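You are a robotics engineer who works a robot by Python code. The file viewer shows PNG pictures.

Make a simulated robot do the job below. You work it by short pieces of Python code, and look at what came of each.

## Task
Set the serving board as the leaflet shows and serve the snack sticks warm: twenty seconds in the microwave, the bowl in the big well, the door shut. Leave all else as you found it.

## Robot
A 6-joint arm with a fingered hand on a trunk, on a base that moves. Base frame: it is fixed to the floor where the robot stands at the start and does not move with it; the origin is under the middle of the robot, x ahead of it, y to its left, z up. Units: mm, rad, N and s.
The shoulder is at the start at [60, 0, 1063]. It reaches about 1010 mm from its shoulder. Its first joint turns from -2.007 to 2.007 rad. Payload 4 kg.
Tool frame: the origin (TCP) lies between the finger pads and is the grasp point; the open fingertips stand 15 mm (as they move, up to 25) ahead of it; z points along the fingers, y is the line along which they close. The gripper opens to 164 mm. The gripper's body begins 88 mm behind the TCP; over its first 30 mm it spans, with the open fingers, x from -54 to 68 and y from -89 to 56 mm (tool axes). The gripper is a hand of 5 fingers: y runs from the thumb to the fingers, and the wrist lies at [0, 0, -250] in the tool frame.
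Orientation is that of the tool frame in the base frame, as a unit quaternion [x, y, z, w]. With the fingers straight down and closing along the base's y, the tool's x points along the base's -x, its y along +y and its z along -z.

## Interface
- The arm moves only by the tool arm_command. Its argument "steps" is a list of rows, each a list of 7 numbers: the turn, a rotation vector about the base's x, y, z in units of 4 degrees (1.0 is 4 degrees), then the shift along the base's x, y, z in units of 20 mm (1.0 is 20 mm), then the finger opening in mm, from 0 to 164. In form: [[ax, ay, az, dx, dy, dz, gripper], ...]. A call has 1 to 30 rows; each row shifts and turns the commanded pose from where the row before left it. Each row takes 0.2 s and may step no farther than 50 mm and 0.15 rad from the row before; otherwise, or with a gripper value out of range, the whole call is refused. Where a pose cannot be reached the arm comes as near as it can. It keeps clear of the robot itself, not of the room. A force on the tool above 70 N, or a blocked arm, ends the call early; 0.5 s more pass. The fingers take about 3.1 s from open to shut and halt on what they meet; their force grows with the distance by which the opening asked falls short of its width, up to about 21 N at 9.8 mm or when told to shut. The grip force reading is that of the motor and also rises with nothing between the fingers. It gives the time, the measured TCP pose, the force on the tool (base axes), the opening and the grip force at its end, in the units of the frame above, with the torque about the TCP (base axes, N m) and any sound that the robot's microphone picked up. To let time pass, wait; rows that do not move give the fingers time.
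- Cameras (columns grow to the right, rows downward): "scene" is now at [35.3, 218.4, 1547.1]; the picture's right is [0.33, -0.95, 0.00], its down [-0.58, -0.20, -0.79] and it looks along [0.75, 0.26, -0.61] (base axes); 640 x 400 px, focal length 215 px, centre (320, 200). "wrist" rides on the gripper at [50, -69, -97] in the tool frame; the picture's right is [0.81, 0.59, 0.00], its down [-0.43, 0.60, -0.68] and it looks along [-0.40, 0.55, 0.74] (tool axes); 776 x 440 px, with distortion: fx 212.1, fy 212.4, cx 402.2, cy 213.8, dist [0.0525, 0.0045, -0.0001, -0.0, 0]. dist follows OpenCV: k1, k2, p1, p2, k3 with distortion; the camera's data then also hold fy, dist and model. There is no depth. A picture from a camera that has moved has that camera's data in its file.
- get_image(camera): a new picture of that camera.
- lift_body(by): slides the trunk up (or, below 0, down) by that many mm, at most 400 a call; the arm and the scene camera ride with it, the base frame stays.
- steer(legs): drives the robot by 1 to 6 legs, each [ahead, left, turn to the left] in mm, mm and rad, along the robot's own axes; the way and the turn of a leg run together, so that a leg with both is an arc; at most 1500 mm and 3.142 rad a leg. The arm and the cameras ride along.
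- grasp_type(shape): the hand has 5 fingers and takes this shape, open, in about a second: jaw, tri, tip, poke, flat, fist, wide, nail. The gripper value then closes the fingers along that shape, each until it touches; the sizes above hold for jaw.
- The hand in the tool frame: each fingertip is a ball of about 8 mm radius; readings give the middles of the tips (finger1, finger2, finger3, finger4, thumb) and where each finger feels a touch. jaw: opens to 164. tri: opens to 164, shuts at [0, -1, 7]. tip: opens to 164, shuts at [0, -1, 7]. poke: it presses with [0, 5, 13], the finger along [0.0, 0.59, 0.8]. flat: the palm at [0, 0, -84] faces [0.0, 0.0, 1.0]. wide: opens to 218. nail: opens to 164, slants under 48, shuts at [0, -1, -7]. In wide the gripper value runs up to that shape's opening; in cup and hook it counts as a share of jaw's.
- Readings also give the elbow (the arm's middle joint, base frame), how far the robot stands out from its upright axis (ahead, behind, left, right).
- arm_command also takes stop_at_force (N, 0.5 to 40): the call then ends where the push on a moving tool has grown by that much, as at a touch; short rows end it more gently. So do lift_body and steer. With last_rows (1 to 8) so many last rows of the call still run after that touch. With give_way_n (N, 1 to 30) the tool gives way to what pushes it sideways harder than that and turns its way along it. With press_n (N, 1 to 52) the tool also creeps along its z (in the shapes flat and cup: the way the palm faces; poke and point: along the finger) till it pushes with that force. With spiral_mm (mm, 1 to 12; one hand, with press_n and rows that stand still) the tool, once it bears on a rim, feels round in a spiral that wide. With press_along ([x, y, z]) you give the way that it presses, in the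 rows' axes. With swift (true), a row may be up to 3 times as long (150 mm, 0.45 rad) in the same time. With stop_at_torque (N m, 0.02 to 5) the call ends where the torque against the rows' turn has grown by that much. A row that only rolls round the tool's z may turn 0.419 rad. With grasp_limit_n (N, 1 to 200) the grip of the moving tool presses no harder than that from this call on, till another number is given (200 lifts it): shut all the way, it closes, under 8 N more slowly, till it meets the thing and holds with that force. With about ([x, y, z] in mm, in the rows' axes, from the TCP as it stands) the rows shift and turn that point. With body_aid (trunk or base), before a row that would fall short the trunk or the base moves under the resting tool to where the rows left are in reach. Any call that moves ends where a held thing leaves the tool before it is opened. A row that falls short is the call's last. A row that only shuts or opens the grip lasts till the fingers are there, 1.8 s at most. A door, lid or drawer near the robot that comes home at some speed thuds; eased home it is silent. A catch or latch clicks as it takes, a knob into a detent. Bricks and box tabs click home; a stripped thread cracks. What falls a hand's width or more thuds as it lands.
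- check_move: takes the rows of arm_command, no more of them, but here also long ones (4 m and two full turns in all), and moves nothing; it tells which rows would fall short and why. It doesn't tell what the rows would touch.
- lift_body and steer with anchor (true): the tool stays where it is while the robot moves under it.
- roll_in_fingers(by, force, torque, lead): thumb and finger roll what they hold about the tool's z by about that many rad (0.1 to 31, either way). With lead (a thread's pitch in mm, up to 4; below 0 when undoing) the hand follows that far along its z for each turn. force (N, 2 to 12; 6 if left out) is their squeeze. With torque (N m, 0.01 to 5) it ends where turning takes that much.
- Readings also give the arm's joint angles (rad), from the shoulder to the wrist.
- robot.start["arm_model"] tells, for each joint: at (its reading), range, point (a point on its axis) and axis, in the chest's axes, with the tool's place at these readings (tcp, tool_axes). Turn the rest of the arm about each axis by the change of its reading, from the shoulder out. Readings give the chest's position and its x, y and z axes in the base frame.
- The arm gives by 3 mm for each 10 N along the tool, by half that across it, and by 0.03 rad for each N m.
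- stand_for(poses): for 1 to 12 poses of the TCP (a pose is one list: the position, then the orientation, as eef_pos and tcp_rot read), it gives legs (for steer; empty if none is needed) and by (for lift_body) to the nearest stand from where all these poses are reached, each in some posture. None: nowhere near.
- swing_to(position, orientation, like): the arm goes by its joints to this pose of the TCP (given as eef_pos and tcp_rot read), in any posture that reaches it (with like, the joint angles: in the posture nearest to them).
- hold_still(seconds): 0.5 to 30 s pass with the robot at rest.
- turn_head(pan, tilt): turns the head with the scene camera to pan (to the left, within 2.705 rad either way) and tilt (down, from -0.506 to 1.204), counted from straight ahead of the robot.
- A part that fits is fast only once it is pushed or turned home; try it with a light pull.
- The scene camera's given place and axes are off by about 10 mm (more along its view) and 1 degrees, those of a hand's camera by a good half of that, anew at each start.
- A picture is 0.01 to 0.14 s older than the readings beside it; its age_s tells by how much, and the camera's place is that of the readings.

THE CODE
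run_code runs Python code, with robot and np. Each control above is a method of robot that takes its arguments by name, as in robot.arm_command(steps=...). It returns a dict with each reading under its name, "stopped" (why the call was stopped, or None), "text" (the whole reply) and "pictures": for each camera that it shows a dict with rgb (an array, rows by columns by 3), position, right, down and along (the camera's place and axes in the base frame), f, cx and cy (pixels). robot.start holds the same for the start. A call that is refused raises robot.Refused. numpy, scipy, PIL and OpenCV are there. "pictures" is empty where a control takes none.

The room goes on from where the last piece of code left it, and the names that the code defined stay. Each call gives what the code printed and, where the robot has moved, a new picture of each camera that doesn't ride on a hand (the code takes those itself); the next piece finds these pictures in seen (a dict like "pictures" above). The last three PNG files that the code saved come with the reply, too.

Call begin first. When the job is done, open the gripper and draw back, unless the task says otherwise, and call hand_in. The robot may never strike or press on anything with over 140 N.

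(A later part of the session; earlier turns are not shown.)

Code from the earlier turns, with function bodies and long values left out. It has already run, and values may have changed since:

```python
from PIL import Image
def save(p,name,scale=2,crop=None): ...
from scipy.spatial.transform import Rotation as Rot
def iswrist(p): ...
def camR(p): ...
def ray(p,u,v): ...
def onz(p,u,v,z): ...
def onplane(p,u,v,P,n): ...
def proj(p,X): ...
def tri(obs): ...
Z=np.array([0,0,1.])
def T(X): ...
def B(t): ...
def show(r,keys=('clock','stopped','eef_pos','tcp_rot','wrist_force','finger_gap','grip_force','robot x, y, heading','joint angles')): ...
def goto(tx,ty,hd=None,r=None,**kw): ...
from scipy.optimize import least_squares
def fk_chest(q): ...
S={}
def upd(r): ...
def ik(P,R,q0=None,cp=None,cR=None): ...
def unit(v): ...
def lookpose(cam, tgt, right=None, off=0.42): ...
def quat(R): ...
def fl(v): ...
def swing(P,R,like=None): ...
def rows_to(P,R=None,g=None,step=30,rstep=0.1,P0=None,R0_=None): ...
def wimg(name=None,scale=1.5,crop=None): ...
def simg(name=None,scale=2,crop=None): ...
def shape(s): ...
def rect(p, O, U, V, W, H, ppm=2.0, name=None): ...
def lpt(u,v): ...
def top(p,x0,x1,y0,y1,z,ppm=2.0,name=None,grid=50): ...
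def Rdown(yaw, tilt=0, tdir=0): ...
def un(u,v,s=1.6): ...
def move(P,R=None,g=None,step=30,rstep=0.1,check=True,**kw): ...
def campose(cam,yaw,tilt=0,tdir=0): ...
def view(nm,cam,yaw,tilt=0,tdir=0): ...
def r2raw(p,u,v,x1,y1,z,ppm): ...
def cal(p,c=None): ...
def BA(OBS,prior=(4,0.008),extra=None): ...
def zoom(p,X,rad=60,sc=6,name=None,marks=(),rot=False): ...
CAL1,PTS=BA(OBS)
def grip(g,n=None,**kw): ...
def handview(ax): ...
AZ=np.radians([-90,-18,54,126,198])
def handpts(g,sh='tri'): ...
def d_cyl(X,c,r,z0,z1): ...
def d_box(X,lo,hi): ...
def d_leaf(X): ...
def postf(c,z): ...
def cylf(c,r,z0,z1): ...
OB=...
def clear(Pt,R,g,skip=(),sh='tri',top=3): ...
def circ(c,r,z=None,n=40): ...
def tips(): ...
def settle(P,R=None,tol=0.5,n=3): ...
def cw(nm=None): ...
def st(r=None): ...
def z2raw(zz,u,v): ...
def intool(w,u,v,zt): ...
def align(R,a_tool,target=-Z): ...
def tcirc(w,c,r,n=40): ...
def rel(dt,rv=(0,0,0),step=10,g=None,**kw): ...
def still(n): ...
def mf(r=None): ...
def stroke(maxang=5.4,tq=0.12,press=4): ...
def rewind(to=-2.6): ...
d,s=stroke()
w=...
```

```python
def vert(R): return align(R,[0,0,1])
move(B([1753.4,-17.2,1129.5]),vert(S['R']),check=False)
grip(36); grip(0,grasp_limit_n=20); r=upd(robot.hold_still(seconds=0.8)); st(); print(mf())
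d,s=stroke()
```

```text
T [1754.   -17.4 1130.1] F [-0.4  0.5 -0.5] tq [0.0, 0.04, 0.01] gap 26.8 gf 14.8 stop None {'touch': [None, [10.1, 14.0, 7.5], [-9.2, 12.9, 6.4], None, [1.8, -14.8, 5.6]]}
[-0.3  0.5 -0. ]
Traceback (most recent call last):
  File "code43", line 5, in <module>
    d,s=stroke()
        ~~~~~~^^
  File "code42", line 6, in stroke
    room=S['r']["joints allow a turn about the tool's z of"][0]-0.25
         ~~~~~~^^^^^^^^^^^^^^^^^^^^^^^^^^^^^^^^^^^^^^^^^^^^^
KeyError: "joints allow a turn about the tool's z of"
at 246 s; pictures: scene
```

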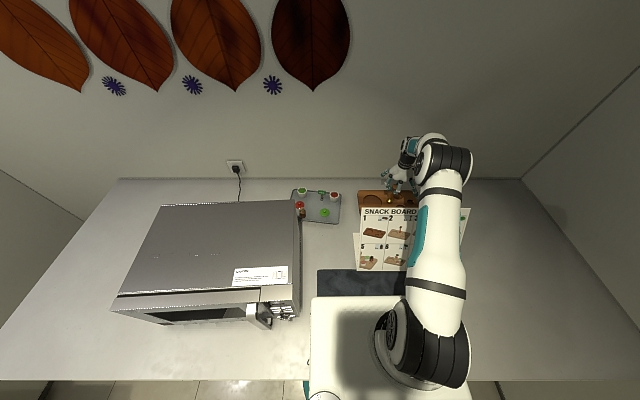

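```python
KN={'stopped','text','clock','eef_pos','tcp_rot','wrist_force','mean force','ft_torque','finger_gap','grip_force','shape','fingertips','touch','joint angles','elbow',"joints allow a turn about the tool's z of",'trunk travel left (down, up)','robot x, y, heading','stands out','chest position','chest axes','head pan, tilt','pictures'}
_upd=upd
def upd(r):
    ex={k:r[k] for k in r if k not in KN}
    if ex: print('   >>',r.get('clock'),ex)
    return _upd(r)
def stroke(maxang=5.4,tq=0.12,press=4):
    done=0
    while True:
        a=min(2.8-S['q'][6],maxang-done,1.4)
        if a<0.15: return done,None
        n=int(np.ceil(a/0.11)); q0=S['q'][6]
        r=upd(robot.arm_command(steps=[[0,0,-a/n/np.radians(4),0,0,0,0.]]*n,press_n=press,stop_at_torque=tq))
        done+=S['q'][6]-q0; print(round(done,2),T(S['p']).round(1),mf(),r['ft_torque'],r['stopped'])
        if r['stopped']: return done,r['stopped']
d,s=stroke()
```

```text
1.41 [1753.9  -17.9 1128.2] [-3.  -1.6  2.3] [0.0, 0.03, 0.01] None
2.8 [1752.1  -18.6 1127. ] [-5.7  0.5  3.5] [0.04, 0.01, 0.07] None
4.2 [1752.8  -16.7 1127.4] [-5.6  0.7  4.9] [-0.03, 0.03, 0.01] None
5.4 [1753.7  -15.1 1127.5] [-2.6  2.5  4.1] [-0.04, 0.1, 0.03] None
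at 257 s; pictures: scene
```

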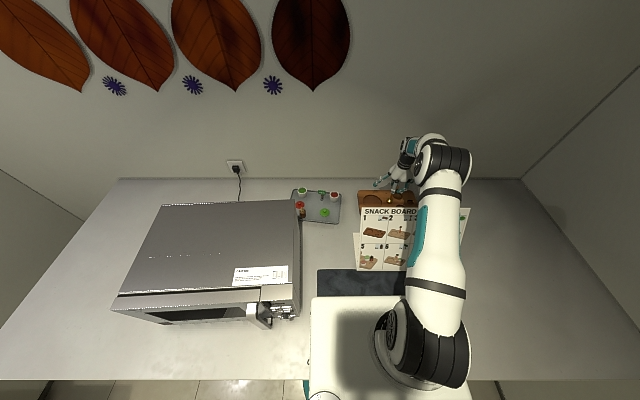

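```python
rewind(); 
move(B([1752.3,-16.8,1128]),vert(S['R']),check=False)
grip(36); grip(0,grasp_limit_n=20); r=upd(robot.hold_still(seconds=0.8)); st(); print(mf())
d,s=stroke()
w=cw('pin8'); zoom(w,B([1753,-17,1060]),80,6,'a.png');
```

```text
T [1755.   -17.1 1125.5] F [-0.2 -0.8  0.5] tq [0.02, -0.01, 0.01] gap 49.7 gf 0.1 stop None {}
T [1751.1  -17.4 1127.8] F [-0.1 -1.3  0.1] tq [-0.01, -0.02, -0.03] gap 26.6 gf 13.5 stop None {'touch': [None, [7.6, 11.8, 6.0], [-10.1, 12.9, 6.6], None, [-1.2, -16.0, 6.8]]}
[ 0.7 -0.9  0. ]
1.4 [1751.8  -16.4 1128. ] [0.9 2.  4.4] [0.0, -0.04, 0.04] None
2.79 [1752.9  -14.4 1127.6] [4.9 1.7 3.7] [0.01, -0.01, 0.03] None
4.2 [1753.1  -17.3 1126.8] [ 4.9 -2.7  3.6] [0.02, -0.05, -0.01] None
5.41 [1752.   -18.4 1126.9] [ 1.  -4.3  3.9] [0.0, -0.07, 0.02] None
at 284 s; pictures: scene, a.png
```

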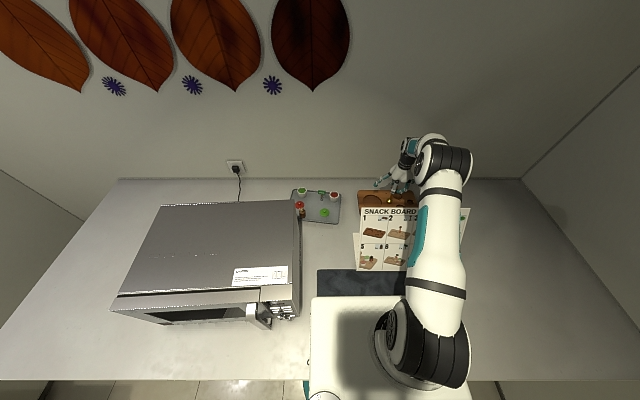

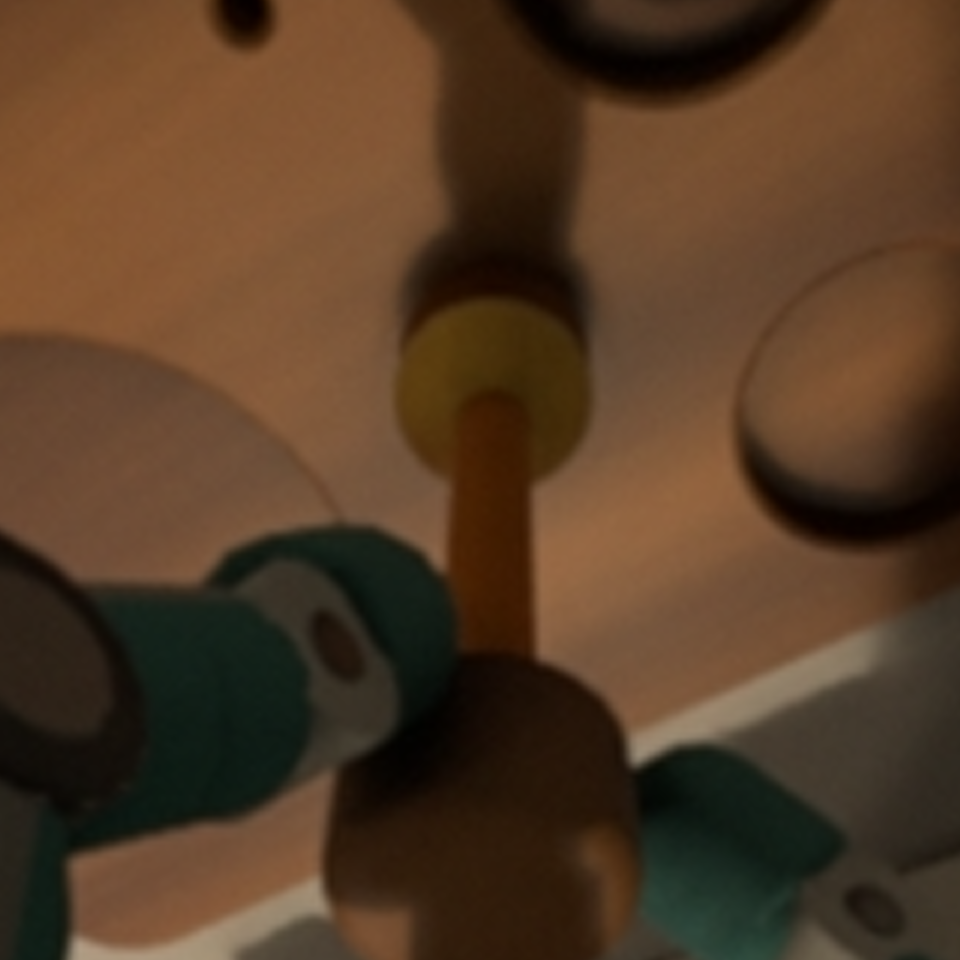

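```python
for k in range(2):
    rewind(); 
    move(B([1753.2,-16.8,1127.5]),vert(S['R']),check=False)
    grip(36); grip(0,grasp_limit_n=20); r=upd(robot.hold_still(seconds=0.8)); st(); print(mf())
    d,s=stroke()
    if s: break
w=cw('pin9'); zoom(w,B([1753,-17,1060]),80,6,'a.png');
```

```text
T [1750.9  -17.  1123.8] F [0.  0.7 0.2] tq [0.02, 0.0, 0.01] gap 51.8 gf 0.1 stop None {}
T [1752.9  -16.3 1126.3] F [-0.6 -0.9  0.7] tq [0.0, 0.05, 0.03] gap 34.7 gf 13.9 stop None {'touch': [None, [9.8, 12.5, 4.9], [-9.1, 11.5, 4.8], None, [0.3, -14.3, 4.6]]}
[-0.   0.   0.5]
1.4 [1753.9  -17.  1126.3] [-1.6 -1.6  3.5] [-0.04, -0.01, 0.03] None
2.8 [1752.6  -16.2 1125.8] [-4.6 -2.1  3. ] [-0.04, 0.06, 0.0] None
   >> 307.4 {'stopped in row 7': 'the torque grew by the amount asked; the commanded pose is now the measured one'}
3.44 [1751.9  -17.4 1127.4] [-3.3 -1.3  1.4] [0.02, 0.0, 0.08] stopped in row 7: the torque grew by the amount asked; the commanded pose is now the measured one
at 308 s; pictures: scene, a.png
```

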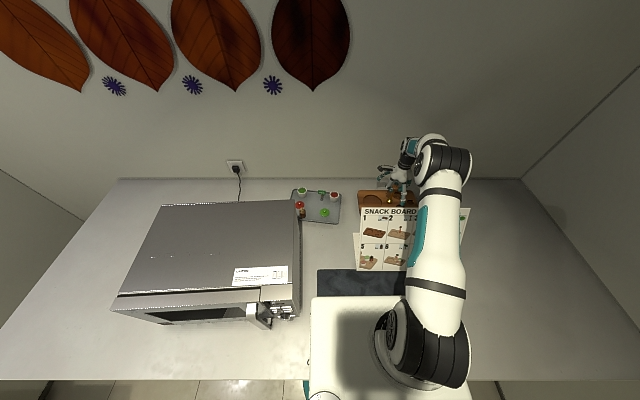

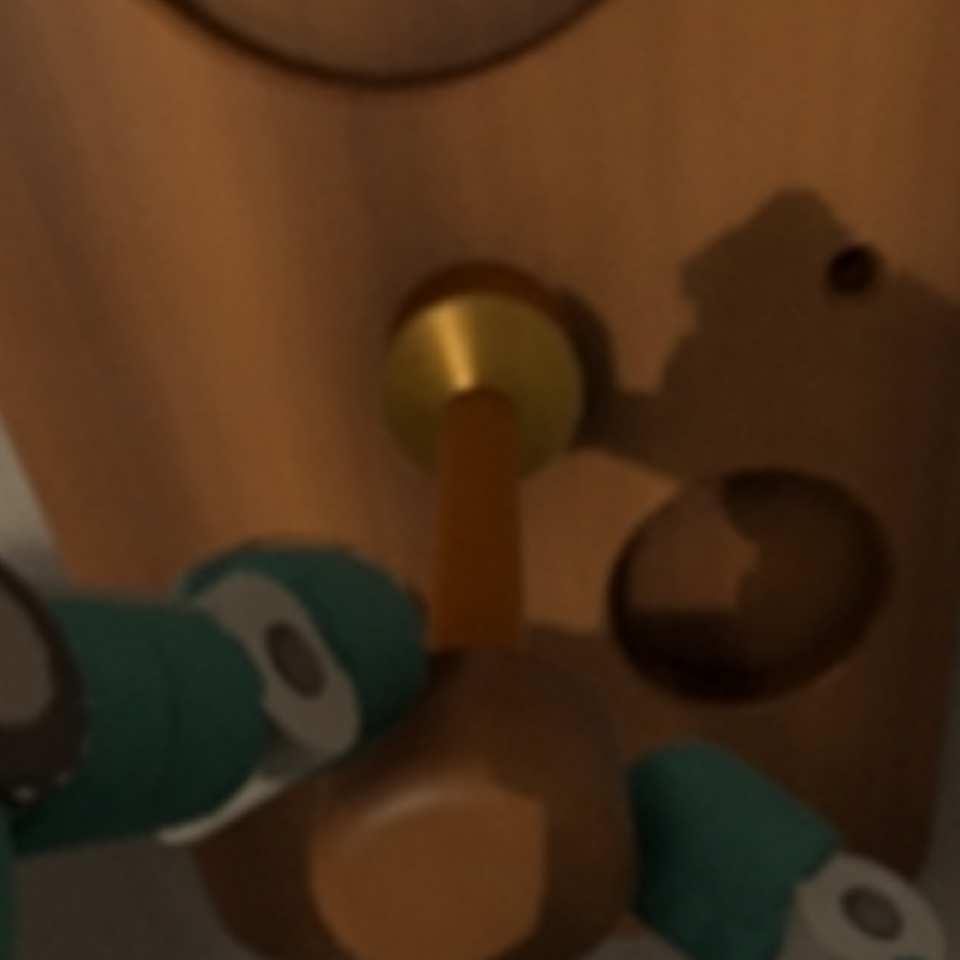

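```python
for i in range(8):
    r=upd(robot.arm_command(steps=[[0,0,-0.05/np.radians(4),0,0,0,0.]]+still(3),press_n=8))
    tq=np.mean([upd(robot.hold_still(seconds=0.5))['ft_torque'][2] for _ in range(2)])
    print(round(S['q'][6],3),T(S['p']).round(1),mf(),round(tq,3))
    if tq>0.2: break
w=cw('pin10'); top(w,1660,1860,-180,160,1016,3,'a.png');
```

```text
0.885 [1752.1  -17.2 1127. ] [-4.8  0.5  8.7] 0.215
at 310 s; pictures: scene, a.png
```

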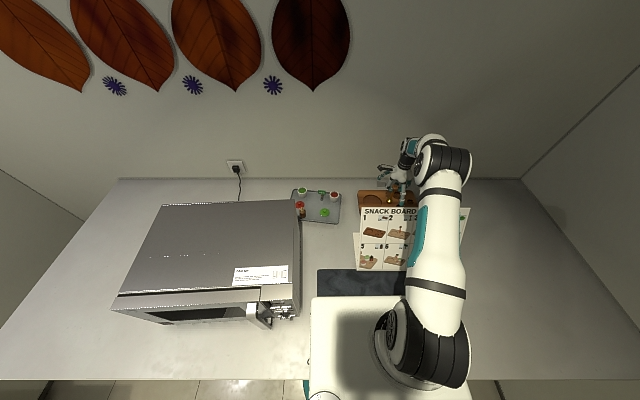

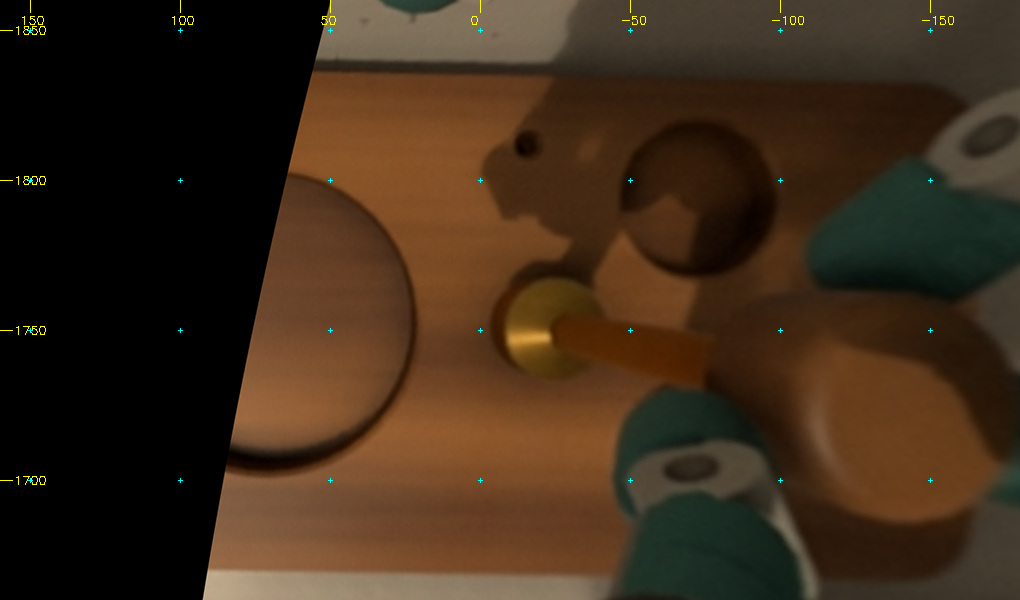

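```python
for i in range(2):
    r=upd(robot.arm_command(steps=[[0,0,-0.04/np.radians(4),0,0,0,0.]]+still(3),press_n=9))
    tq=np.mean([upd(robot.hold_still(seconds=0.5))['ft_torque'][2] for _ in range(2)])
    print(round(S['q'][6],3),T(S['p']).round(1),mf(),round(tq,3))
    if tq>0.3: break
rel([0,0,2.5],rv=[0,0,0.03]); st()
grip(62); st()
rel([0,0,130],step=20)
OB['post']=postf([1753,-17],1015)
move(B([1760,20,1280]),Rdown(-0.94))
w=cw('b5'); top(w,1660,1860,-180,160,1016,3,'a.png');
```

```text
0.922 [1752.2  -17.2 1126.9] [-4.4  1.5  8.6] 0.25
0.963 [1752.1  -17.2 1124.8] [-4.1  1.6  8.6] 0.275
T [1752.2  -17.2 1125.1] F [-2.9  2.1  4.3] tq [-0.04, -0.01, 0.17] gap 34.6 gf 19.6 stop None {'touch': [None, [9.2, 14.6, 4.5], [-8.4, 13.2, 5.3], None, [1.0, -15.6, 4.7]]}
T [1751.9  -16.8 1127.1] F [-0.4  0.2 -0.2] tq [0.01, -0.01, 0.0] gap 62.2 gf 0.1 stop None {}
at 325 s; pictures: scene, a.png
```

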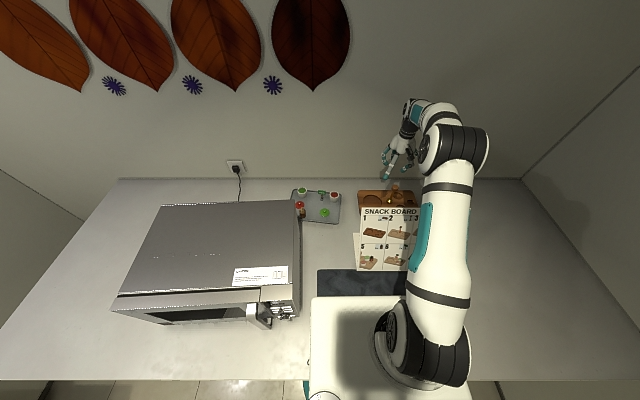

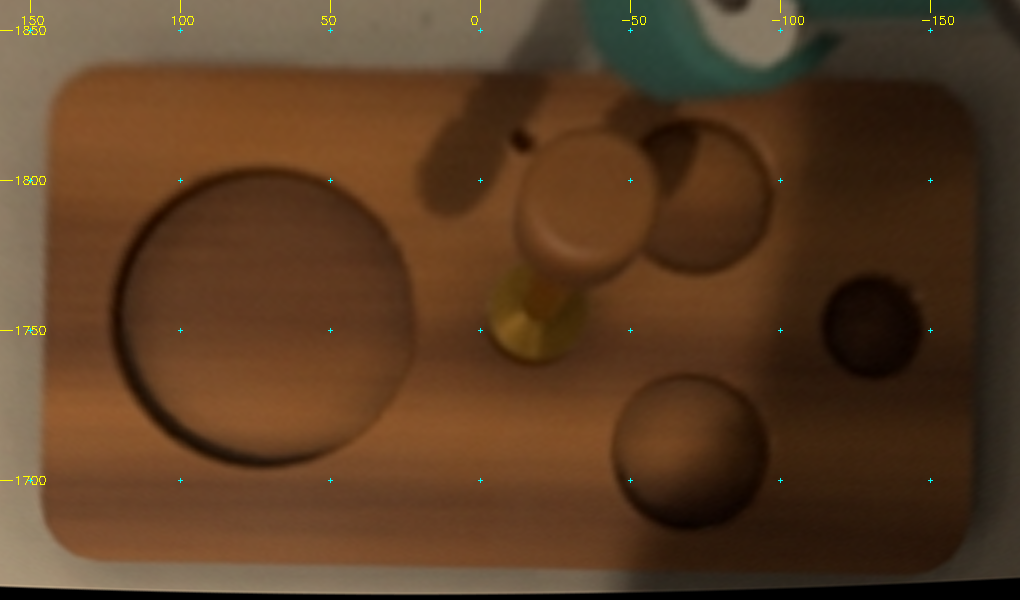

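```python
def Rlean(yaw,tilt,phi):
    # hand leans (wrist displaced) toward the tool-frame azimuth phi
    ax=np.array([np.sin(phi),-np.cos(phi),0])
    return Rdown(yaw)@Rot.from_rotvec(ax*tilt).as_matrix()
Rt=Rlean(0,0.2,0); print('wrist dir in untilted tool',Rdown(0).T@(-Rt[:,2]))
def reach(Pt,R,robL=None):
    sh=T(S['cp'])+[58.6,0,0]
    if robL is not None: sh[1]=robL
    wr=np.array(Pt,float)-250*T(R[:,2]); return 761-np.linalg.norm(wr-sh)
def tcp_for(c,R,zt=6):  # tips' plane centre at c
    return np.array(c,float)-zt*T(R[:,2])
def best_yaw(c,tilt,phi,g,skip,sh,robL=None,minreach=12,yaws=np.arange(-3.1,1.4,0.1)):
    o=[]
    for y in yaws:
        R=Rlean(y,tilt,phi); P=tcp_for(c,R)
        rc=reach(P,R,robL)
        if rc<minreach: continue
        cl=clear(P,R,g,skip,sh)
        o.append((cl[0][0],round(y,2),round(rc),cl[:2]))
    return max(o) if o else None
OB['trayrim']=lambda X: d_box(X,[1630,228,993],[1865,535,1007])
for sh in ('tri','jaw'):
  for tilt in (0.15,0.25):
    for phi in np.radians([-90,-54,-18,18,54,90]):
        a=best_yaw([1790.1,275.6,1026],tilt,phi,66,('rcup','trayrim'),sh)
        b=best_yaw([1709.3,-70,1037],tilt,phi,62,('board',),sh)
        print(sh,tilt,round(np.degrees(phi)),a,b)
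```

```text
wrist dir in untilted tool [ 0.199  0.    -0.98 ]
tri 0.15 -90 (11.3, np.float64(-1.4), 72, [(11.3, 'sign', 'f1'), (12.1, 'board', 'f4')]) (13.7, np.float64(-0.8), 95, [(13.7, 'post', 'palm'), (18.8, 'leaf', 'cam')])
tri 0.15 -54 (9.4, np.float64(0.0), 60, [(9.4, 'sign', 'm3'), (17.1, 'table', 't0')]) (11.6, np.float64(0.5), 70, [(11.6, 'post', 'palm'), (28.3, 'table', 't0')])
tri 0.15 -18 (5.8, np.float64(0.0), 71, [(5.8, 'sign', 'p3'), (18.3, 'table', 'f1')]) (13.9, np.float64(0.6), 89, [(13.9, 'post', 'palm'), (29.3, 'table', 'f1')])
tri 0.15 18 (6.3, np.float64(-1.3), 27, [(6.3, 'sign', 'f1'), (17.1, 'table', 't2')]) (12.3, np.float64(0.6), 109, [(12.3, 'post', 'palm'), (28.3, 'table', 't2')])
tri 0.15 54 (10.8, np.float64(1.3), 71, [(10.8, 'sign', 'f4'), (11.4, 'board', 'f1')]) (4.3, np.float64(0.6), 117, [(4.3, 'post', 'palm'), (27.2, 'table', 't2')])
tri 0.15 90 (13.0, np.float64(-2.4), 13, [(13.0, 'sign', 'm0'), (17.1, 'table', 't2')]) (0.4, np.float64(-2.8), 55, [(0.4, 'post', 'cam'), (8.2, 'leaf', 'f4')])
tri 0.25 -90 (11.0, np.float64(0.0), 40, [(11.0, 'sign', 'm2'), (12.0, 'table', 't0')]) (10.6, np.float64(-0.6), 90, [(10.6, 'leaf', 'f1'), (21.5, 'post', 't3')])
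tri 0.25 -54 (9.7, np.float64(0.0), 75, [(9.7, 'sign', 'm3'), (12.1, 'table', 'f1')]) (19.0, np.float64(0.6), 56, [(19.0, 'post', 'p3'), (23.1, 'table', 'f1')])
tri 0.25 -18 (5.4, np.float64(-0.1), 94, [(5.4, 'sign', 'm2'), (6.6, 'table', 'f1')]) (17.6, np.float64(0.6), 93, [(17.6, 'table', 'f1'), (22.9, 'post', 'f4')])
tri 0.25 18 (3.4, np.float64(-0.1), 84, [(3.4, 'sign', 'm2'), (12.1, 'table', 'f1')]) (18.5, np.float64(0.5), 130, [(18.5, 'post', 'f4'), (23.1, 'table', 'f1')])
tri 0.25 54 (7.9, np.float64(1.3), 93, [(7.9, 'board', 'f1'), (10.8, 'sign', 'f4')]) (7.9, np.float64(0.5), 140, [(7.9, 'post', 'palm'), (23.5, 'table', 't2')])
tri 0.25 90 (5.7, np.float64(1.2), 86, [(5.7, 'sign', 'm3'), (13.9, 'table', 't2')]) (2.4, np.float64(-2.8), 37, [(2.4, 'post', 'cam'), (9.0, 'leaf', 'f4')])
jaw 0.15 -90 (9.2, np.float64(0.0), 39, [(9.2, 'sign', 'm2'), (15.9, 'table', 't0')]) (13.7, np.float64(-0.8), 95, [(13.7, 'post', 'palm'), (18.8, 'leaf', 'cam')])
jaw 0.15 -54 (9.4, np.float64(1.3), 16, [(9.4, 'sign', 'm3'), (17.1, 'table', 't0')]) (12.6, np.float64(-0.6), 108, [(12.6, 'post', 'palm'), (17.7, 'leaf', 'cam')])
jaw 0.15 -18 (9.3, np.float64(1.3), 38, [(9.3, 'sign', 'm4'), (15.9, 'table', 't1')]) (14.6, np.float64(0.7), 86, [(14.6, 'post', 'palm'), (27.2, 'table', 't1')])
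jaw 0.15 18 (7.1, np.float64(1.3), 59, [(7.1, 'sign', 'm4'), (17.1, 'table', 't1')]) (12.3, np.float64(0.6), 109, [(12.3, 'post', 'palm'), (28.3, 'table', 't1')])
jaw 0.15 54 (6.4, np.float64(1.2), 72, [(6.4, 'sign', 'm3'), (15.9, 'table', 't2')]) (5.3, np.float64(0.7), 117, [(5.3, 'post', 'palm'), (27.2, 'table', 't2')])
jaw 0.15 90 (7.8, np.float64(-2.5), 17, [(7.8, 'sign', 'm0'), (17.1, 'table', 't2')]) (1.8, np.float64(-2.7), 53, [(1.8, 'post', 'p1'), (28.3, 'table', 't2')])
jaw 0.25 -90 (11.0, np.float64(0.0), 40, [(11.0, 'sign', 'm2'), (12.0, 'table', 't0')]) (17.4, np.float64(-0.5), 84, [(17.4, 'post', 'p3'), (17.9, 'leaf', 'cam')])
jaw 0.25 -54 (9.7, np.float64(0.0), 75, [(9.7, 'sign', 'm3'), (13.9, 'table', 't0')]) (19.0, np.float64(0.6), 56, [(19.0, 'post', 'p3'), (25.3, 'table', 't0')])
jaw 0.25 -18 (11.1, np.float64(1.3), 37, [(11.1, 'sign', 'm4'), (12.0, 'table', 't1')]) (23.1, np.float64(0.6), 93, [(23.1, 'post', 't4'), (23.5, 'table', 't1')])
jaw 0.25 18 (9.0, np.float64(1.2), 78, [(9.0, 'sign', 't3'), (13.9, 'table', 't2')]) (19.6, np.float64(0.5), 130, [(19.6, 'post', 't3'), (25.3, 'table', 't1')])
jaw 0.25 54 (6.4, np.float64(1.2), 94, [(6.4, 'sign', 'm4'), (12.0, 'table', 't2')]) (8.2, np.float64(0.6), 140, [(8.2, 'post', 'p4'), (23.5, 'table', 't2')])
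jaw 0.25 90 (2.6, np.float64(1.2), 86, [(2.6, 'sign', 'p4'), (13.9, 'table', 't2')]) (5.2, np.float64(1.3), 139, [(5.2, 'post', 'p4'), (25.3, 'table', 't2')])
at 325 s; pictures: none, as the robot has not moved
```

```python
OB['sign']=lambda X: np.minimum(d_box(np.c_[(X[:,0]-1788.6)*0.99-(X[:,1]-342.4)*0.145,(X[:,0]-1788.6)*0.145+(X[:,1]-342.4)*0.99,X[:,2]],[-3,-21,1050],[3,21,1074]),d_cyl(X,[1788.6,342.6],4,995,1060))
for tilt in (0.2,0.25):
  for phi in np.radians([-90,-54,-18]):
    print(tilt,round(np.degrees(phi)),'pickG',best_yaw([1822.6,451.5,1026],tilt,phi,66,('gcup','trayrim'),'tri',minreach=8))
    for rl in (172,0): print('    placeG',rl,best_yaw([1795.5,-71,1037],tilt,phi,62,('board',),'tri',robL=rl))
PHI=np.radians(-54)
Rp=Rlean(0,0.2,PHI); Pp=tcp_for([1790.1,275.6,1026],Rp); print(clear(Pp,Rp,68,('rcup',)))
shape('tri'); grip(68)
move(B([1775,200,1280]),Rp); move(B(Pp+[0,0,130]),Rp); move(B(Pp+[0,0,45]),Rp,step=15)
w=cw('rc1'); zoom(w,B([1790,275,1035]),100,4,'a.png',[circ(PTS['rrim'],25.5),circ(PTS['rrim'],25,995)]+list(tips()));
top(w,1750,1830,235,315,1037.5,8,'b.png',grid=10);
```

```text
0.2 -90 pickG (12.5, np.float64(-1.1), 8, [(12.5, 'rlid', 't0'), (14.0, 'table', 't0')])
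    placeG 172 (4.2, np.float64(-0.7), 16, [(4.2, 'post', 'palm'), (25.4, 'table', 't0')])
    placeG 0 (8.2, np.float64(0.3), 15, [(8.2, 'post', 'p2'), (11.8, 'wall', 'f4')])
0.2 -54 pickG (10.2, np.float64(-0.7), 8, [(10.2, 'rlid', 'f1'), (15.5, 'table', 't0')])
    placeG 172 (-2.8, np.float64(-0.4), 30, [(-2.8, 'post', 'palm'), (26.8, 'table', 't0')])
    placeG 0 (15.8, np.float64(0.7), 26, [(15.8, 'post', 'p3'), (20.8, 'wall', 'f4')])
0.2 -18 pickG (-4.2, np.float64(0.0), 9, [(-4.2, 'wall', 'f4'), (12.5, 'table', 'f1')])
    placeG 172 (6.1, np.float64(0.6), 14, [(6.1, 'post', 'palm'), (20.2, 'wall', 'f4')])
    placeG 0 (7.5, np.float64(0.7), 56, [(7.5, 'post', 'palm'), (23.5, 'table', 'f1')])
0.25 -90 pickG (12.0, np.float64(-0.6), 8, [(12.0, 'table', 't0'), (13.3, 'rlid', 'f1')])
    placeG 172 (9.7, np.float64(-0.6), 13, [(9.7, 'post', 'p2'), (23.5, 'table', 't0')])
    placeG 0 (9.7, np.float64(-0.6), 62, [(9.7, 'post', 'p2'), (23.5, 'table', 't0')])
0.25 -54 pickG (12.1, np.float64(-0.9), 16, [(12.1, 'table', 'f1'), (16.2, 'rlid', 'f1')])
    placeG 172 (-2.1, np.float64(0.0), 14, [(-2.1, 'post', 'p2'), (21.1, 'wall', 'f4')])
    placeG 0 (17.4, np.float64(0.6), 28, [(17.4, 'wall', 'f4'), (19.6, 'post', 't2')])
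0.25 -18 pickG (2.8, np.float64(-0.4), 13, [(2.8, 'picks', 'f1'), (2.8, 'rlid', 'f1')])
    placeG 172 (8.7, np.float64(0.6), 16, [(8.7, 'post', 'palm'), (17.6, 'table', 'f1')])
    placeG 0 (8.7, np.float64(0.6), 66, [(8.7, 'post', 'palm'), (17.6, 'table', 'f1')])
[(3.3, 'trayrim', 't0'), (15.3, 'table', 't0'), (16.8, 'sign', 'm2')]
at 335 s; pictures: scene, a.png, b.png
```

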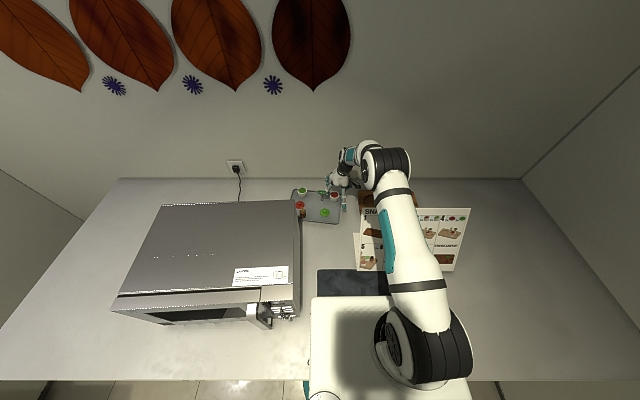

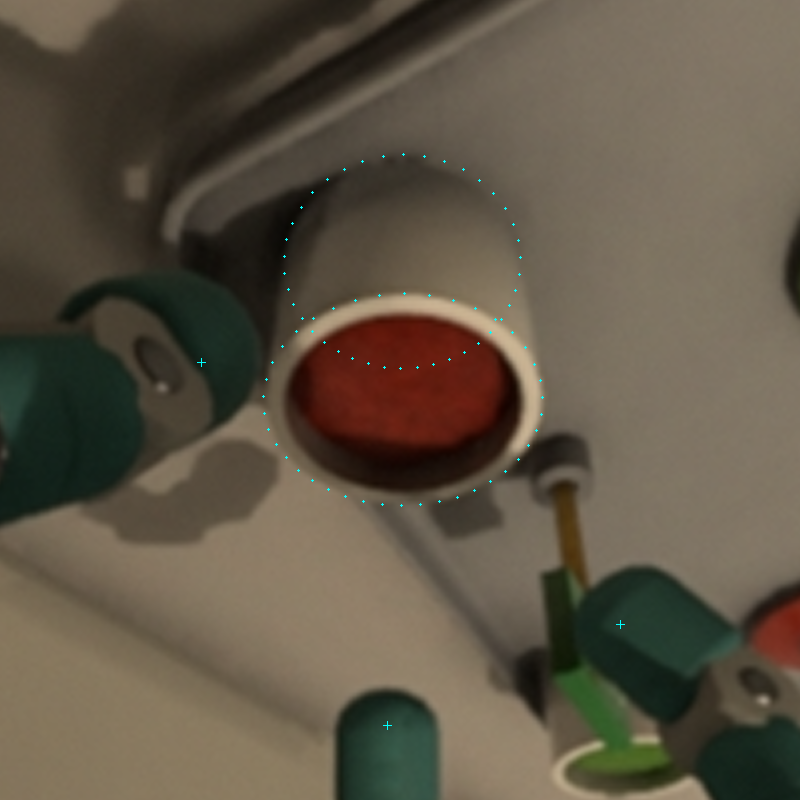

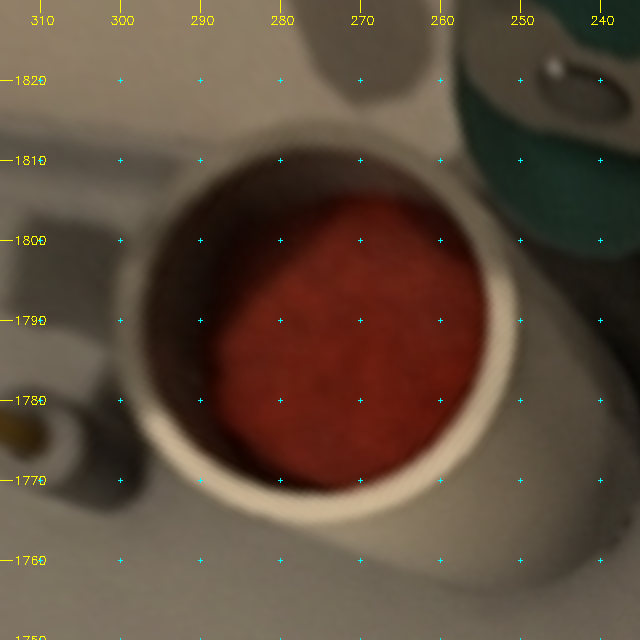

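```python
move(B(Pp+[0,0,1]),Rp,step=8,stop_at_force=3); st()
grip(58); grip(0,grasp_limit_n=4); st()
grip(0,grasp_limit_n=9); upd(robot.hold_still(seconds=0.5)); st(); print(mf())
wA=cw()
rel([0,0,20],step=6); upd(robot.hold_still(seconds=0.8)); st(); print(mf())
wB=cw()
def carried(w,wA,X): # world points at grasp time -> now
    return (np.atleast_2d(X)-wA['tp'])@wA['tR']@w['tR'].T+w['tp']
cR,cB=circ(PTS['rrim'],25),circ(PTS['rrim'],25,995)
Image.fromarray(np.hstack([zoom(w,carried(w,wA,B([1790,275,1025]))[0],80,5,None,[carried(w,wA,cR),carried(w,wA,cB)])[0] for w in (wA,wB)])).save('a.png')
```

```text
T [1788.8  274.5 1031.1] F [ 0.9  0.3 -0.2] tq [-0.02, -0.02, -0.02] gap 67.6 gf 0.0 stop None {}
T [1788.8  274.5 1031.4] F [-0.2  0.8  0. ] tq [0.0, -0.01, 0.0] gap 48.0 gf 3.8 stop None {'touch': [None, [14.9, 20.5, 5.7], [-14.9, 19.8, 5.3], None, [0.6, -25.4, 6.8]]}
T [1788.6  274.3 1031.3] F [ 0.2 -0.5 -0.5] tq [-0.04, -0.01, 0.0] gap 47.5 gf 9.4 stop None {'touch': [[90.6, -28.5, 12.1], [14.3, 19.9, 6.2], [-15.3, 19.9, 5.0], None, [0.7, -24.7, 6.3]]}
[ 0.1 -0.4  0.1]
T [1789.4  275.8 1051.2] F [-0.2  0.2 -0.7] tq [0.0, -0.02, 0.05] gap 47.1 gf 8.4 stop None {'touch': [None, [14.7, 19.7, 6.9], [-14.8, 20.1, 5.4], None, [0.1, -24.9, 6.4]]}
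[-0.1  0.3 -0.6]
at 345 s; pictures: scene, a.png
```

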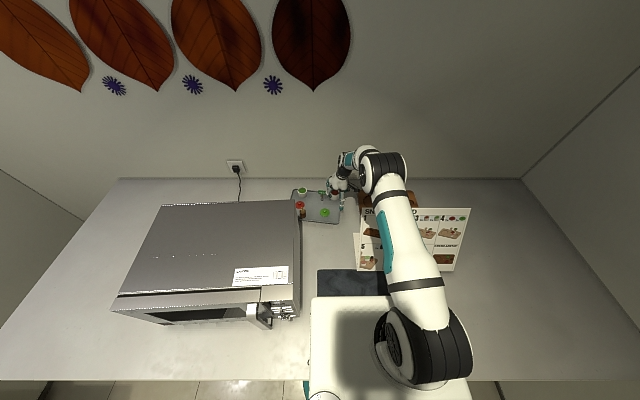

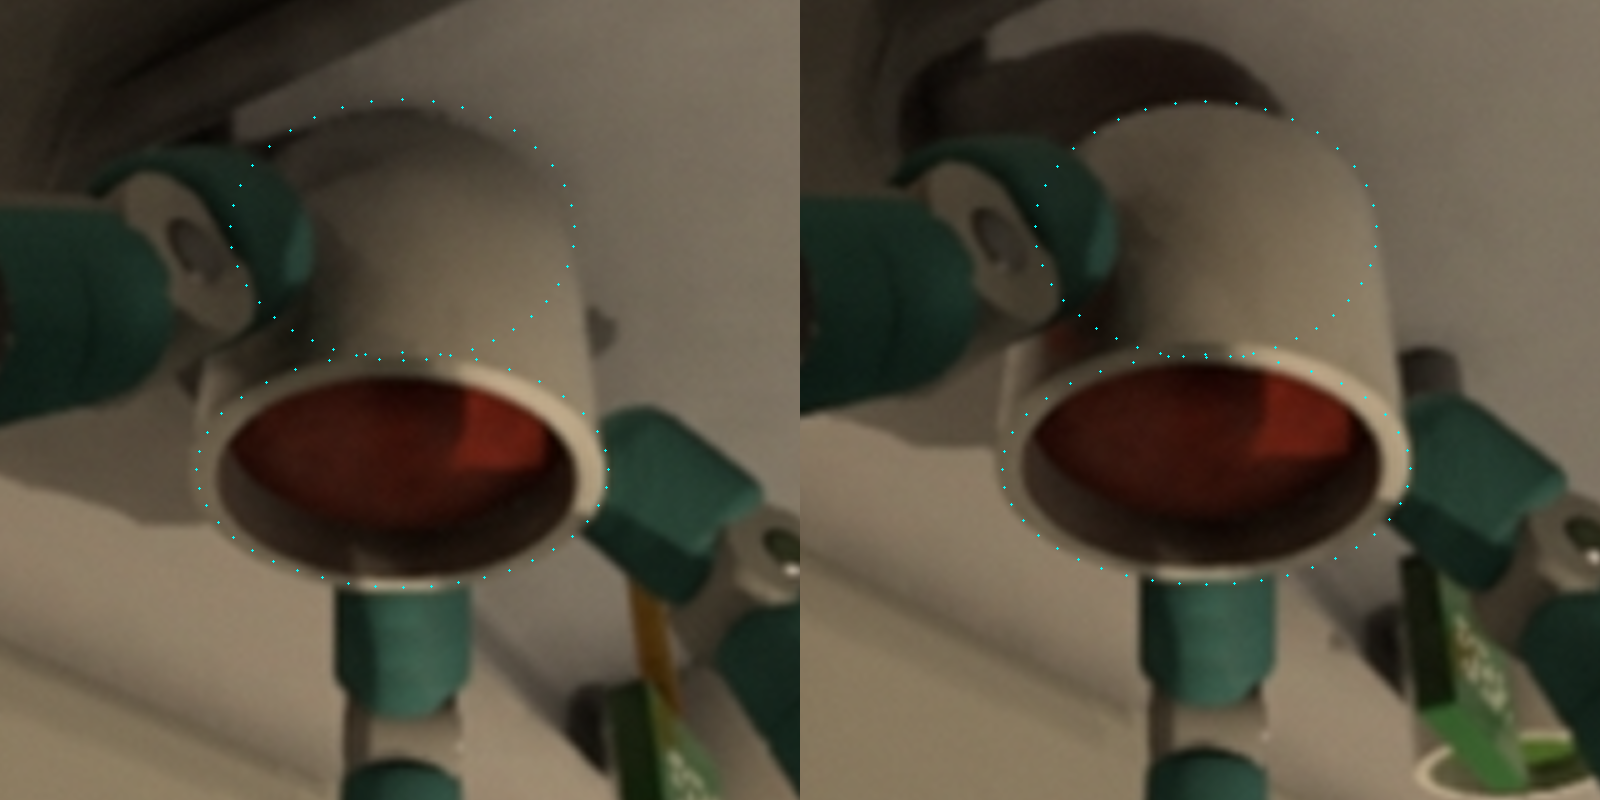

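```python
_hp=handpts
def handpts(g,sh='tri'):
    H,nm=_hp(g,sh)
    if sh in('tri','tip','nail'):
        ex=[];en=[]
        for i in (1,4):
            e=np.array([np.cos(AZ[i]),np.sin(AZ[i]),0])
            for rr,zz in ((93,5),(90,-12),(80,-40),(105,0)): ex.append([*(e*rr+[0,0,zz]),9.5]); en.append('f%dg'%i)
        H=np.vstack([H,ex]); nm=nm+en
    return H,nm
del OB['rcup']
def holdpose(target,yaw_d,ref,Rref,X):
    # pose that brings the held point X (T coords at grasp, ref picture) to target, after a yaw change
    xt=ref['tR'].T@(B(X)-ref['tp']); R=Rot.from_rotvec(Z*yaw_d).as_matrix()@Rref
    return B(target)-R@xt,R
RW=np.array([1709.3,-69.9,1016])
P,R=holdpose([*RW[:2],1007],0.45,wA,Rp,[1790,275.8,995.5]); print(T(P),clear(T(P),R,60,top=4),reach(T(P),R))
move(B([1789,275,1210]),Rp,step=15)
move(B([1720,100,1210]),R,step=20,rstep=0.06)
move(P+Z*165,R,step=20); move(P+Z*22,R,step=12,stop_at_force=3); st()
w=cw('rw1')
zb=T(carried(w,wA,B([1790,275.8,995.5]))[0]); print(zb)
zoom(w,B([*RW[:2],1040]),80,6,'a.png',[carried(w,wA,cR),carried(w,wA,cB),circ(RW,26.5)]);
```

```text
[1708.558  -71.983 1042.787] [(5.9, 'board', 't0'), (13.4, 'post', 'p3'), (18.4, 'table', 'f1g'), (39.1, 'leaf', 'f1')] 67.87812099904932
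T [1707.4  -73.1 1065. ] F [ 0.6  0.8 -0.9] tq [0.0, 0.01, 0.0] gap 44.7 gf 8.8 stop None {'touch': [None, [13.4, 20.1, 6.1], [-15.3, 20.4, 6.0], None, [0.5, -25.9, 7.3]]}
[1708.308  -70.959 1029.719]
at 359 s; pictures: scene, a.png
```

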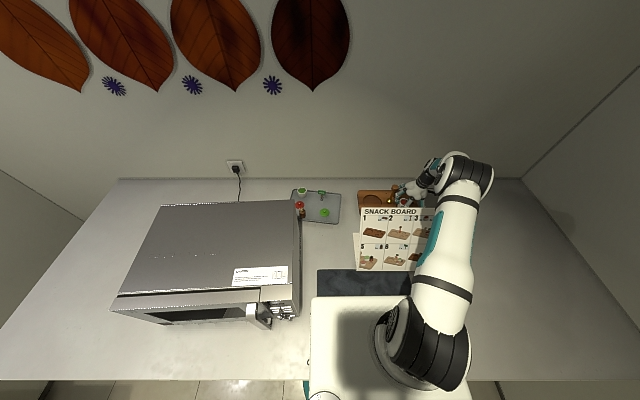

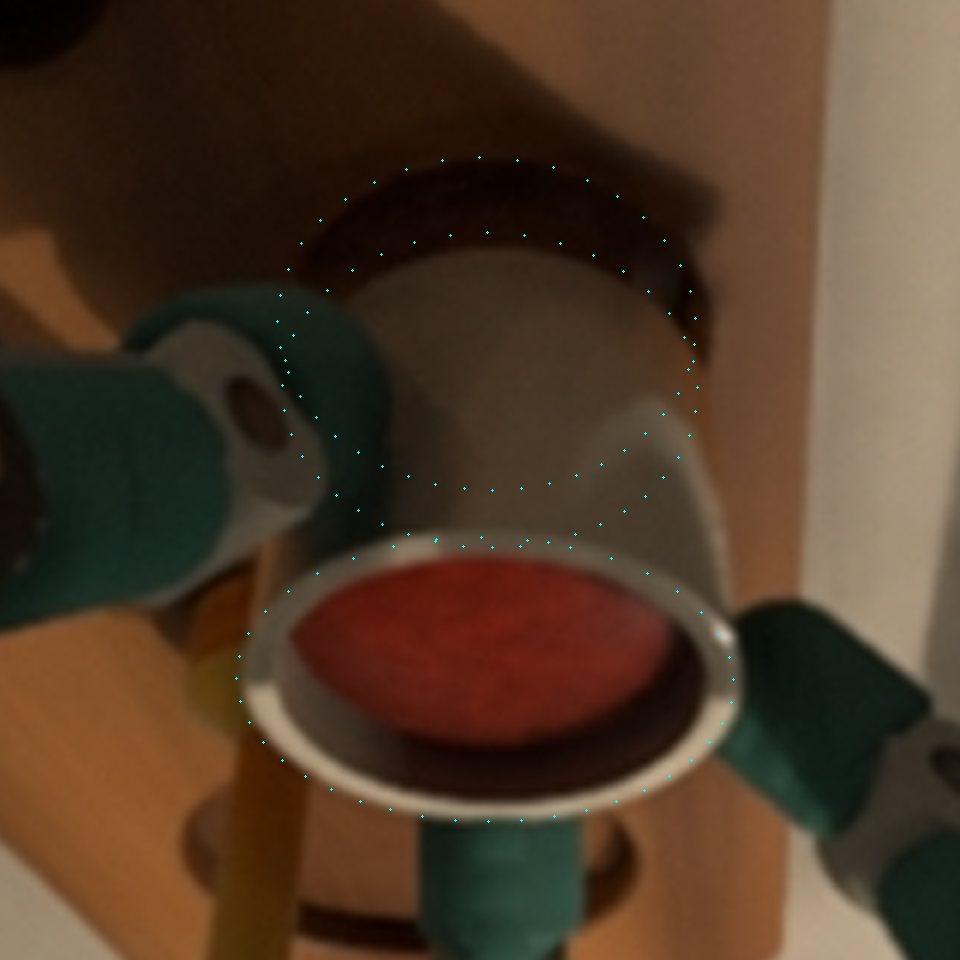

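```python
def ring(c,a,r,n=360):
    a=unit(a); e1=unit(np.cross(a,[1,0.01,0])); e2=np.cross(a,e1); t=np.linspace(0,2*np.pi,n,endpoint=False)
    return np.array(c)+r*(np.outer(np.cos(t),e1)+np.outer(np.sin(t),e2))
def dist_curve(uv,p):
    d=np.roll(uv,-1,0)-uv; t=np.clip(((p-uv)*d).sum(1)/(d*d).sum(1),0,1); q=uv+d*t[:,None]
    e=p-q; n=np.hypot(*e.T); i=n.argmin(); return n[i]*np.sign(d[i,0]*e[i,1]-d[i,1]*e[i,0])
def fit_cyl(w,zz,rim,bot,c0,r=25,h=42,rb=None,zs=1.5):
    rim=[np.array(z2raw(zz,*p)) for p in rim]; bot=[np.array(z2raw(zz,*p)) for p in bot]; rb=rb or r
    def f(x):
        c=B(np.array(c0)+x[:3]); a=B(unit([x[3]/100,x[4]/100,1]))
        u1=proj(w,ring(c,a,r)); u2=proj(w,ring(c-a*h,a,rb))
        return [dist_curve(u1,p)/0.4 for p in rim]+[dist_curve(u2,p)/0.4 for p in bot]+[x[2]/zs,x[3]/10,x[4]/10]
    s=least_squares(f,np.zeros(5),diff_step=None,x_scale=1.0); x=s.x
    c=np.array(c0)+x[:3]; a=unit([x[3]/100,x[4]/100,1])
    print('rim',c.round(1),'axis',a,'bottom',(c-a*h).round(1),'res',np.round(s.fun*0.4,1)); return c,a
def fit_circ(w,zz,pts,z,r=None,c0=None):
    X=np.array([T(onz(w,*z2raw(zz,*p),z))[:2] for p in pts]); c0=X.mean(0) if c0 is None else np.array(c0[:2])
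    if r is None:
        s=least_squares(lambda x:np.hypot(*(X-x[:2]).T)-x[2],[*c0,25])
    else: s=least_squares(lambda x:np.hypot(*(X-x[:2]).T)-r,c0)
    print('circle',s.x.round(1),s.fun.round(1)); return s.x
_,zz=zoom(w,B([*RW[:2],1040]),80,6)
c,a=fit_cyl(w,zz,[(243,680),(742,680),(490,531),(495,820),(310,580),(680,578)],[(495,247),(350,298),(640,298)],zb+[0,0,42])
wc=fit_circ(w,zz,[(712,320),(490,160),(300,255),(400,175),(620,192)],1016,26.5,RW)
```

```text
rim [1707.6  -70.  1070.8] axis [-0.02  -0.043  0.999] bottom [1708.4  -68.2 1028.8] res [ 1.   0.5 -0.3 -0.8 -0.1  0.4  0.1 -0.7 -0.3 -0.2 -0.1 -0.2]
circle [1707.9  -69.6] [ 0.7 -0.3  0.7  0.1 -0.2]
at 359 s; pictures: none, as the robot has not moved
```

```python
def correct(w,pt,axis,target,**kw):
    # turn so that axis (T) is up, and bring pt (T) to target (T); relative to the picture's pose
    ax=np.cross(axis,Z); rv=ax/max(np.linalg.norm(ax),1e-9)*np.arctan2(np.linalg.norm(ax),axis[2])
    tp=T(w['tp']); new=np.array(target)+Rot.from_rotvec(rv).apply(tp-np.array(pt))
    return rel(new-tp,rv,**kw)
b=c-a*42
correct(w,b,a,[wc[0],wc[1],1022]); st()
r=rel([0,0,-20],step=1.5,stop_at_force=3); st(); upd(robot.hold_still(seconds=0.6)); print(mf())
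w=cw('rw2'); _,zz=zoom(w,B([*RW[:2],1030]),80,6,'a.png',[circ(RW,26.5)]);
```

```text
T [1707.3  -71.9 1058.3] F [-0.1  1.  -1. ] tq [-0.01, -0.01, 0.02] gap 45.8 gf 8.9 stop None {'touch': [None, [15.1, 20.4, 6.5], [-15.7, 20.5, 5.8], None, [-0.4, -25.3, 7.2]]}
   >> 362.5 {'stopped in row 10': "the force on the tool changed by as much as was asked; the commanded pose now lies on the row's line, as far along as the tool got"}
T [1706.9  -72.7 1047.6] F [0.  1.5 0.4] tq [0.02, 0.0, 0.03] gap 46.1 gf 9.2 stop stopped in row 10: the force on the tool changed by as much as was asked; the commanded pose now lies on the row's line, as far along as the tool got {'touch': [None, [13.7, 20.0, 7.1], [-15.0, 21.1, 5.9], None, [0.1, -25.3, 6.7]]}
[0.6 0.8 0.2]
at 364 s; pictures: scene, a.png
```

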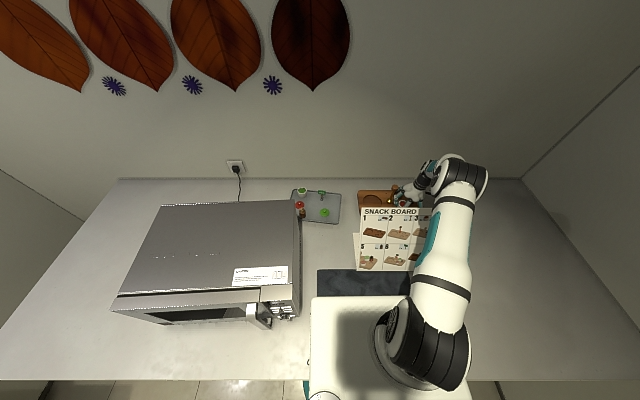

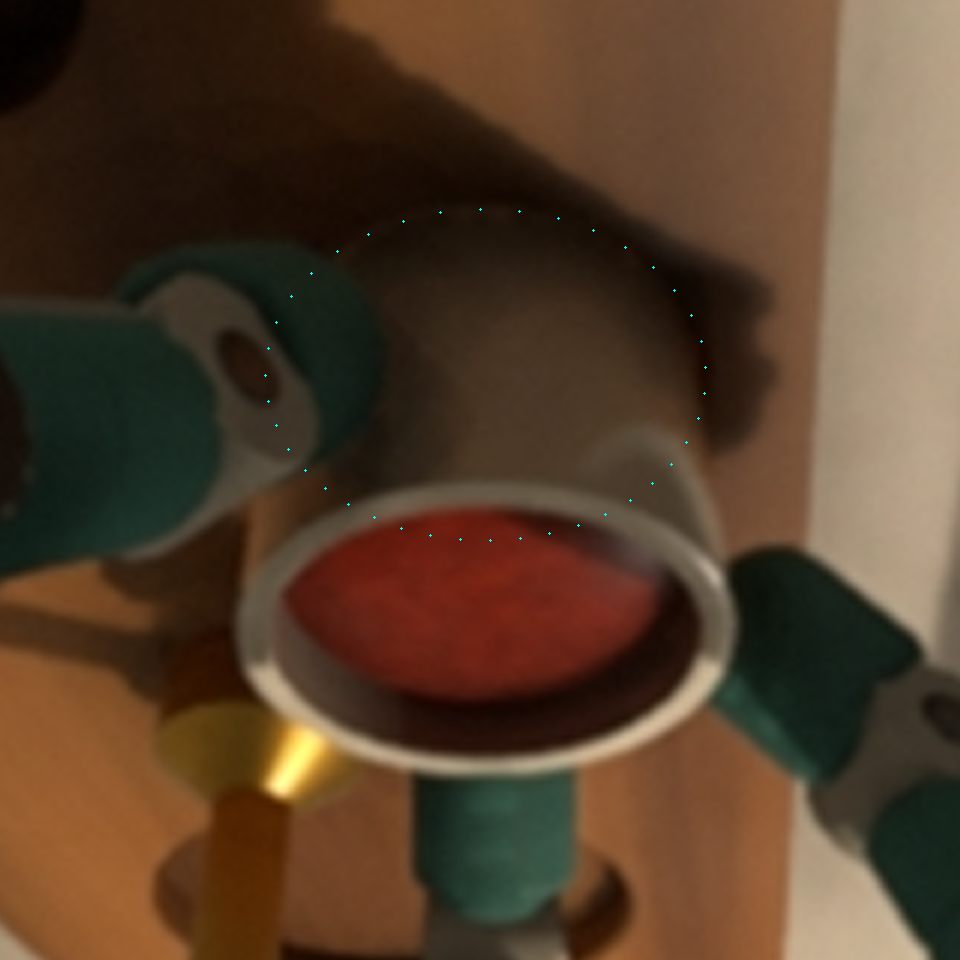

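```python
rel([0.4,1.0,0]); 
r=upd(robot.arm_command(steps=still(8),press_n=3,press_along=[0,0,-1])); st(); print(mf())
r=upd(robot.arm_command(steps=still(6),press_n=5,press_along=[0,0,-1])); st(); print(mf())
w=cw('rw3'); _,zz=zoom(w,B([*RW[:2],1030]),80,6,'a.png',[circ(RW,26.5)]);
```

```text
T [1708.1  -72.4 1041.2] F [ 0.5 -0.7 -0.4] tq [-0.03, 0.03, 0.01] gap 45.7 gf 8.8 stop None {'touch': [None, [13.6, 19.9, 5.5], [-15.0, 19.6, 5.5], None, [0.2, -24.6, 6.8]]}
[ 0.1  1.  -0.7]
T [1707.7  -72.8 1040.4] F [0.5 1.7 4.8] tq [0.04, -0.02, 0.01] gap 45.8 gf 9.0 stop None {'touch': [None, [14.8, 19.6, 6.6], [-14.6, 20.6, 5.7], None, [0.2, -25.2, 6.5]]}
[-0.3  0.4  3.2]
at 368 s; pictures: scene, a.png
```

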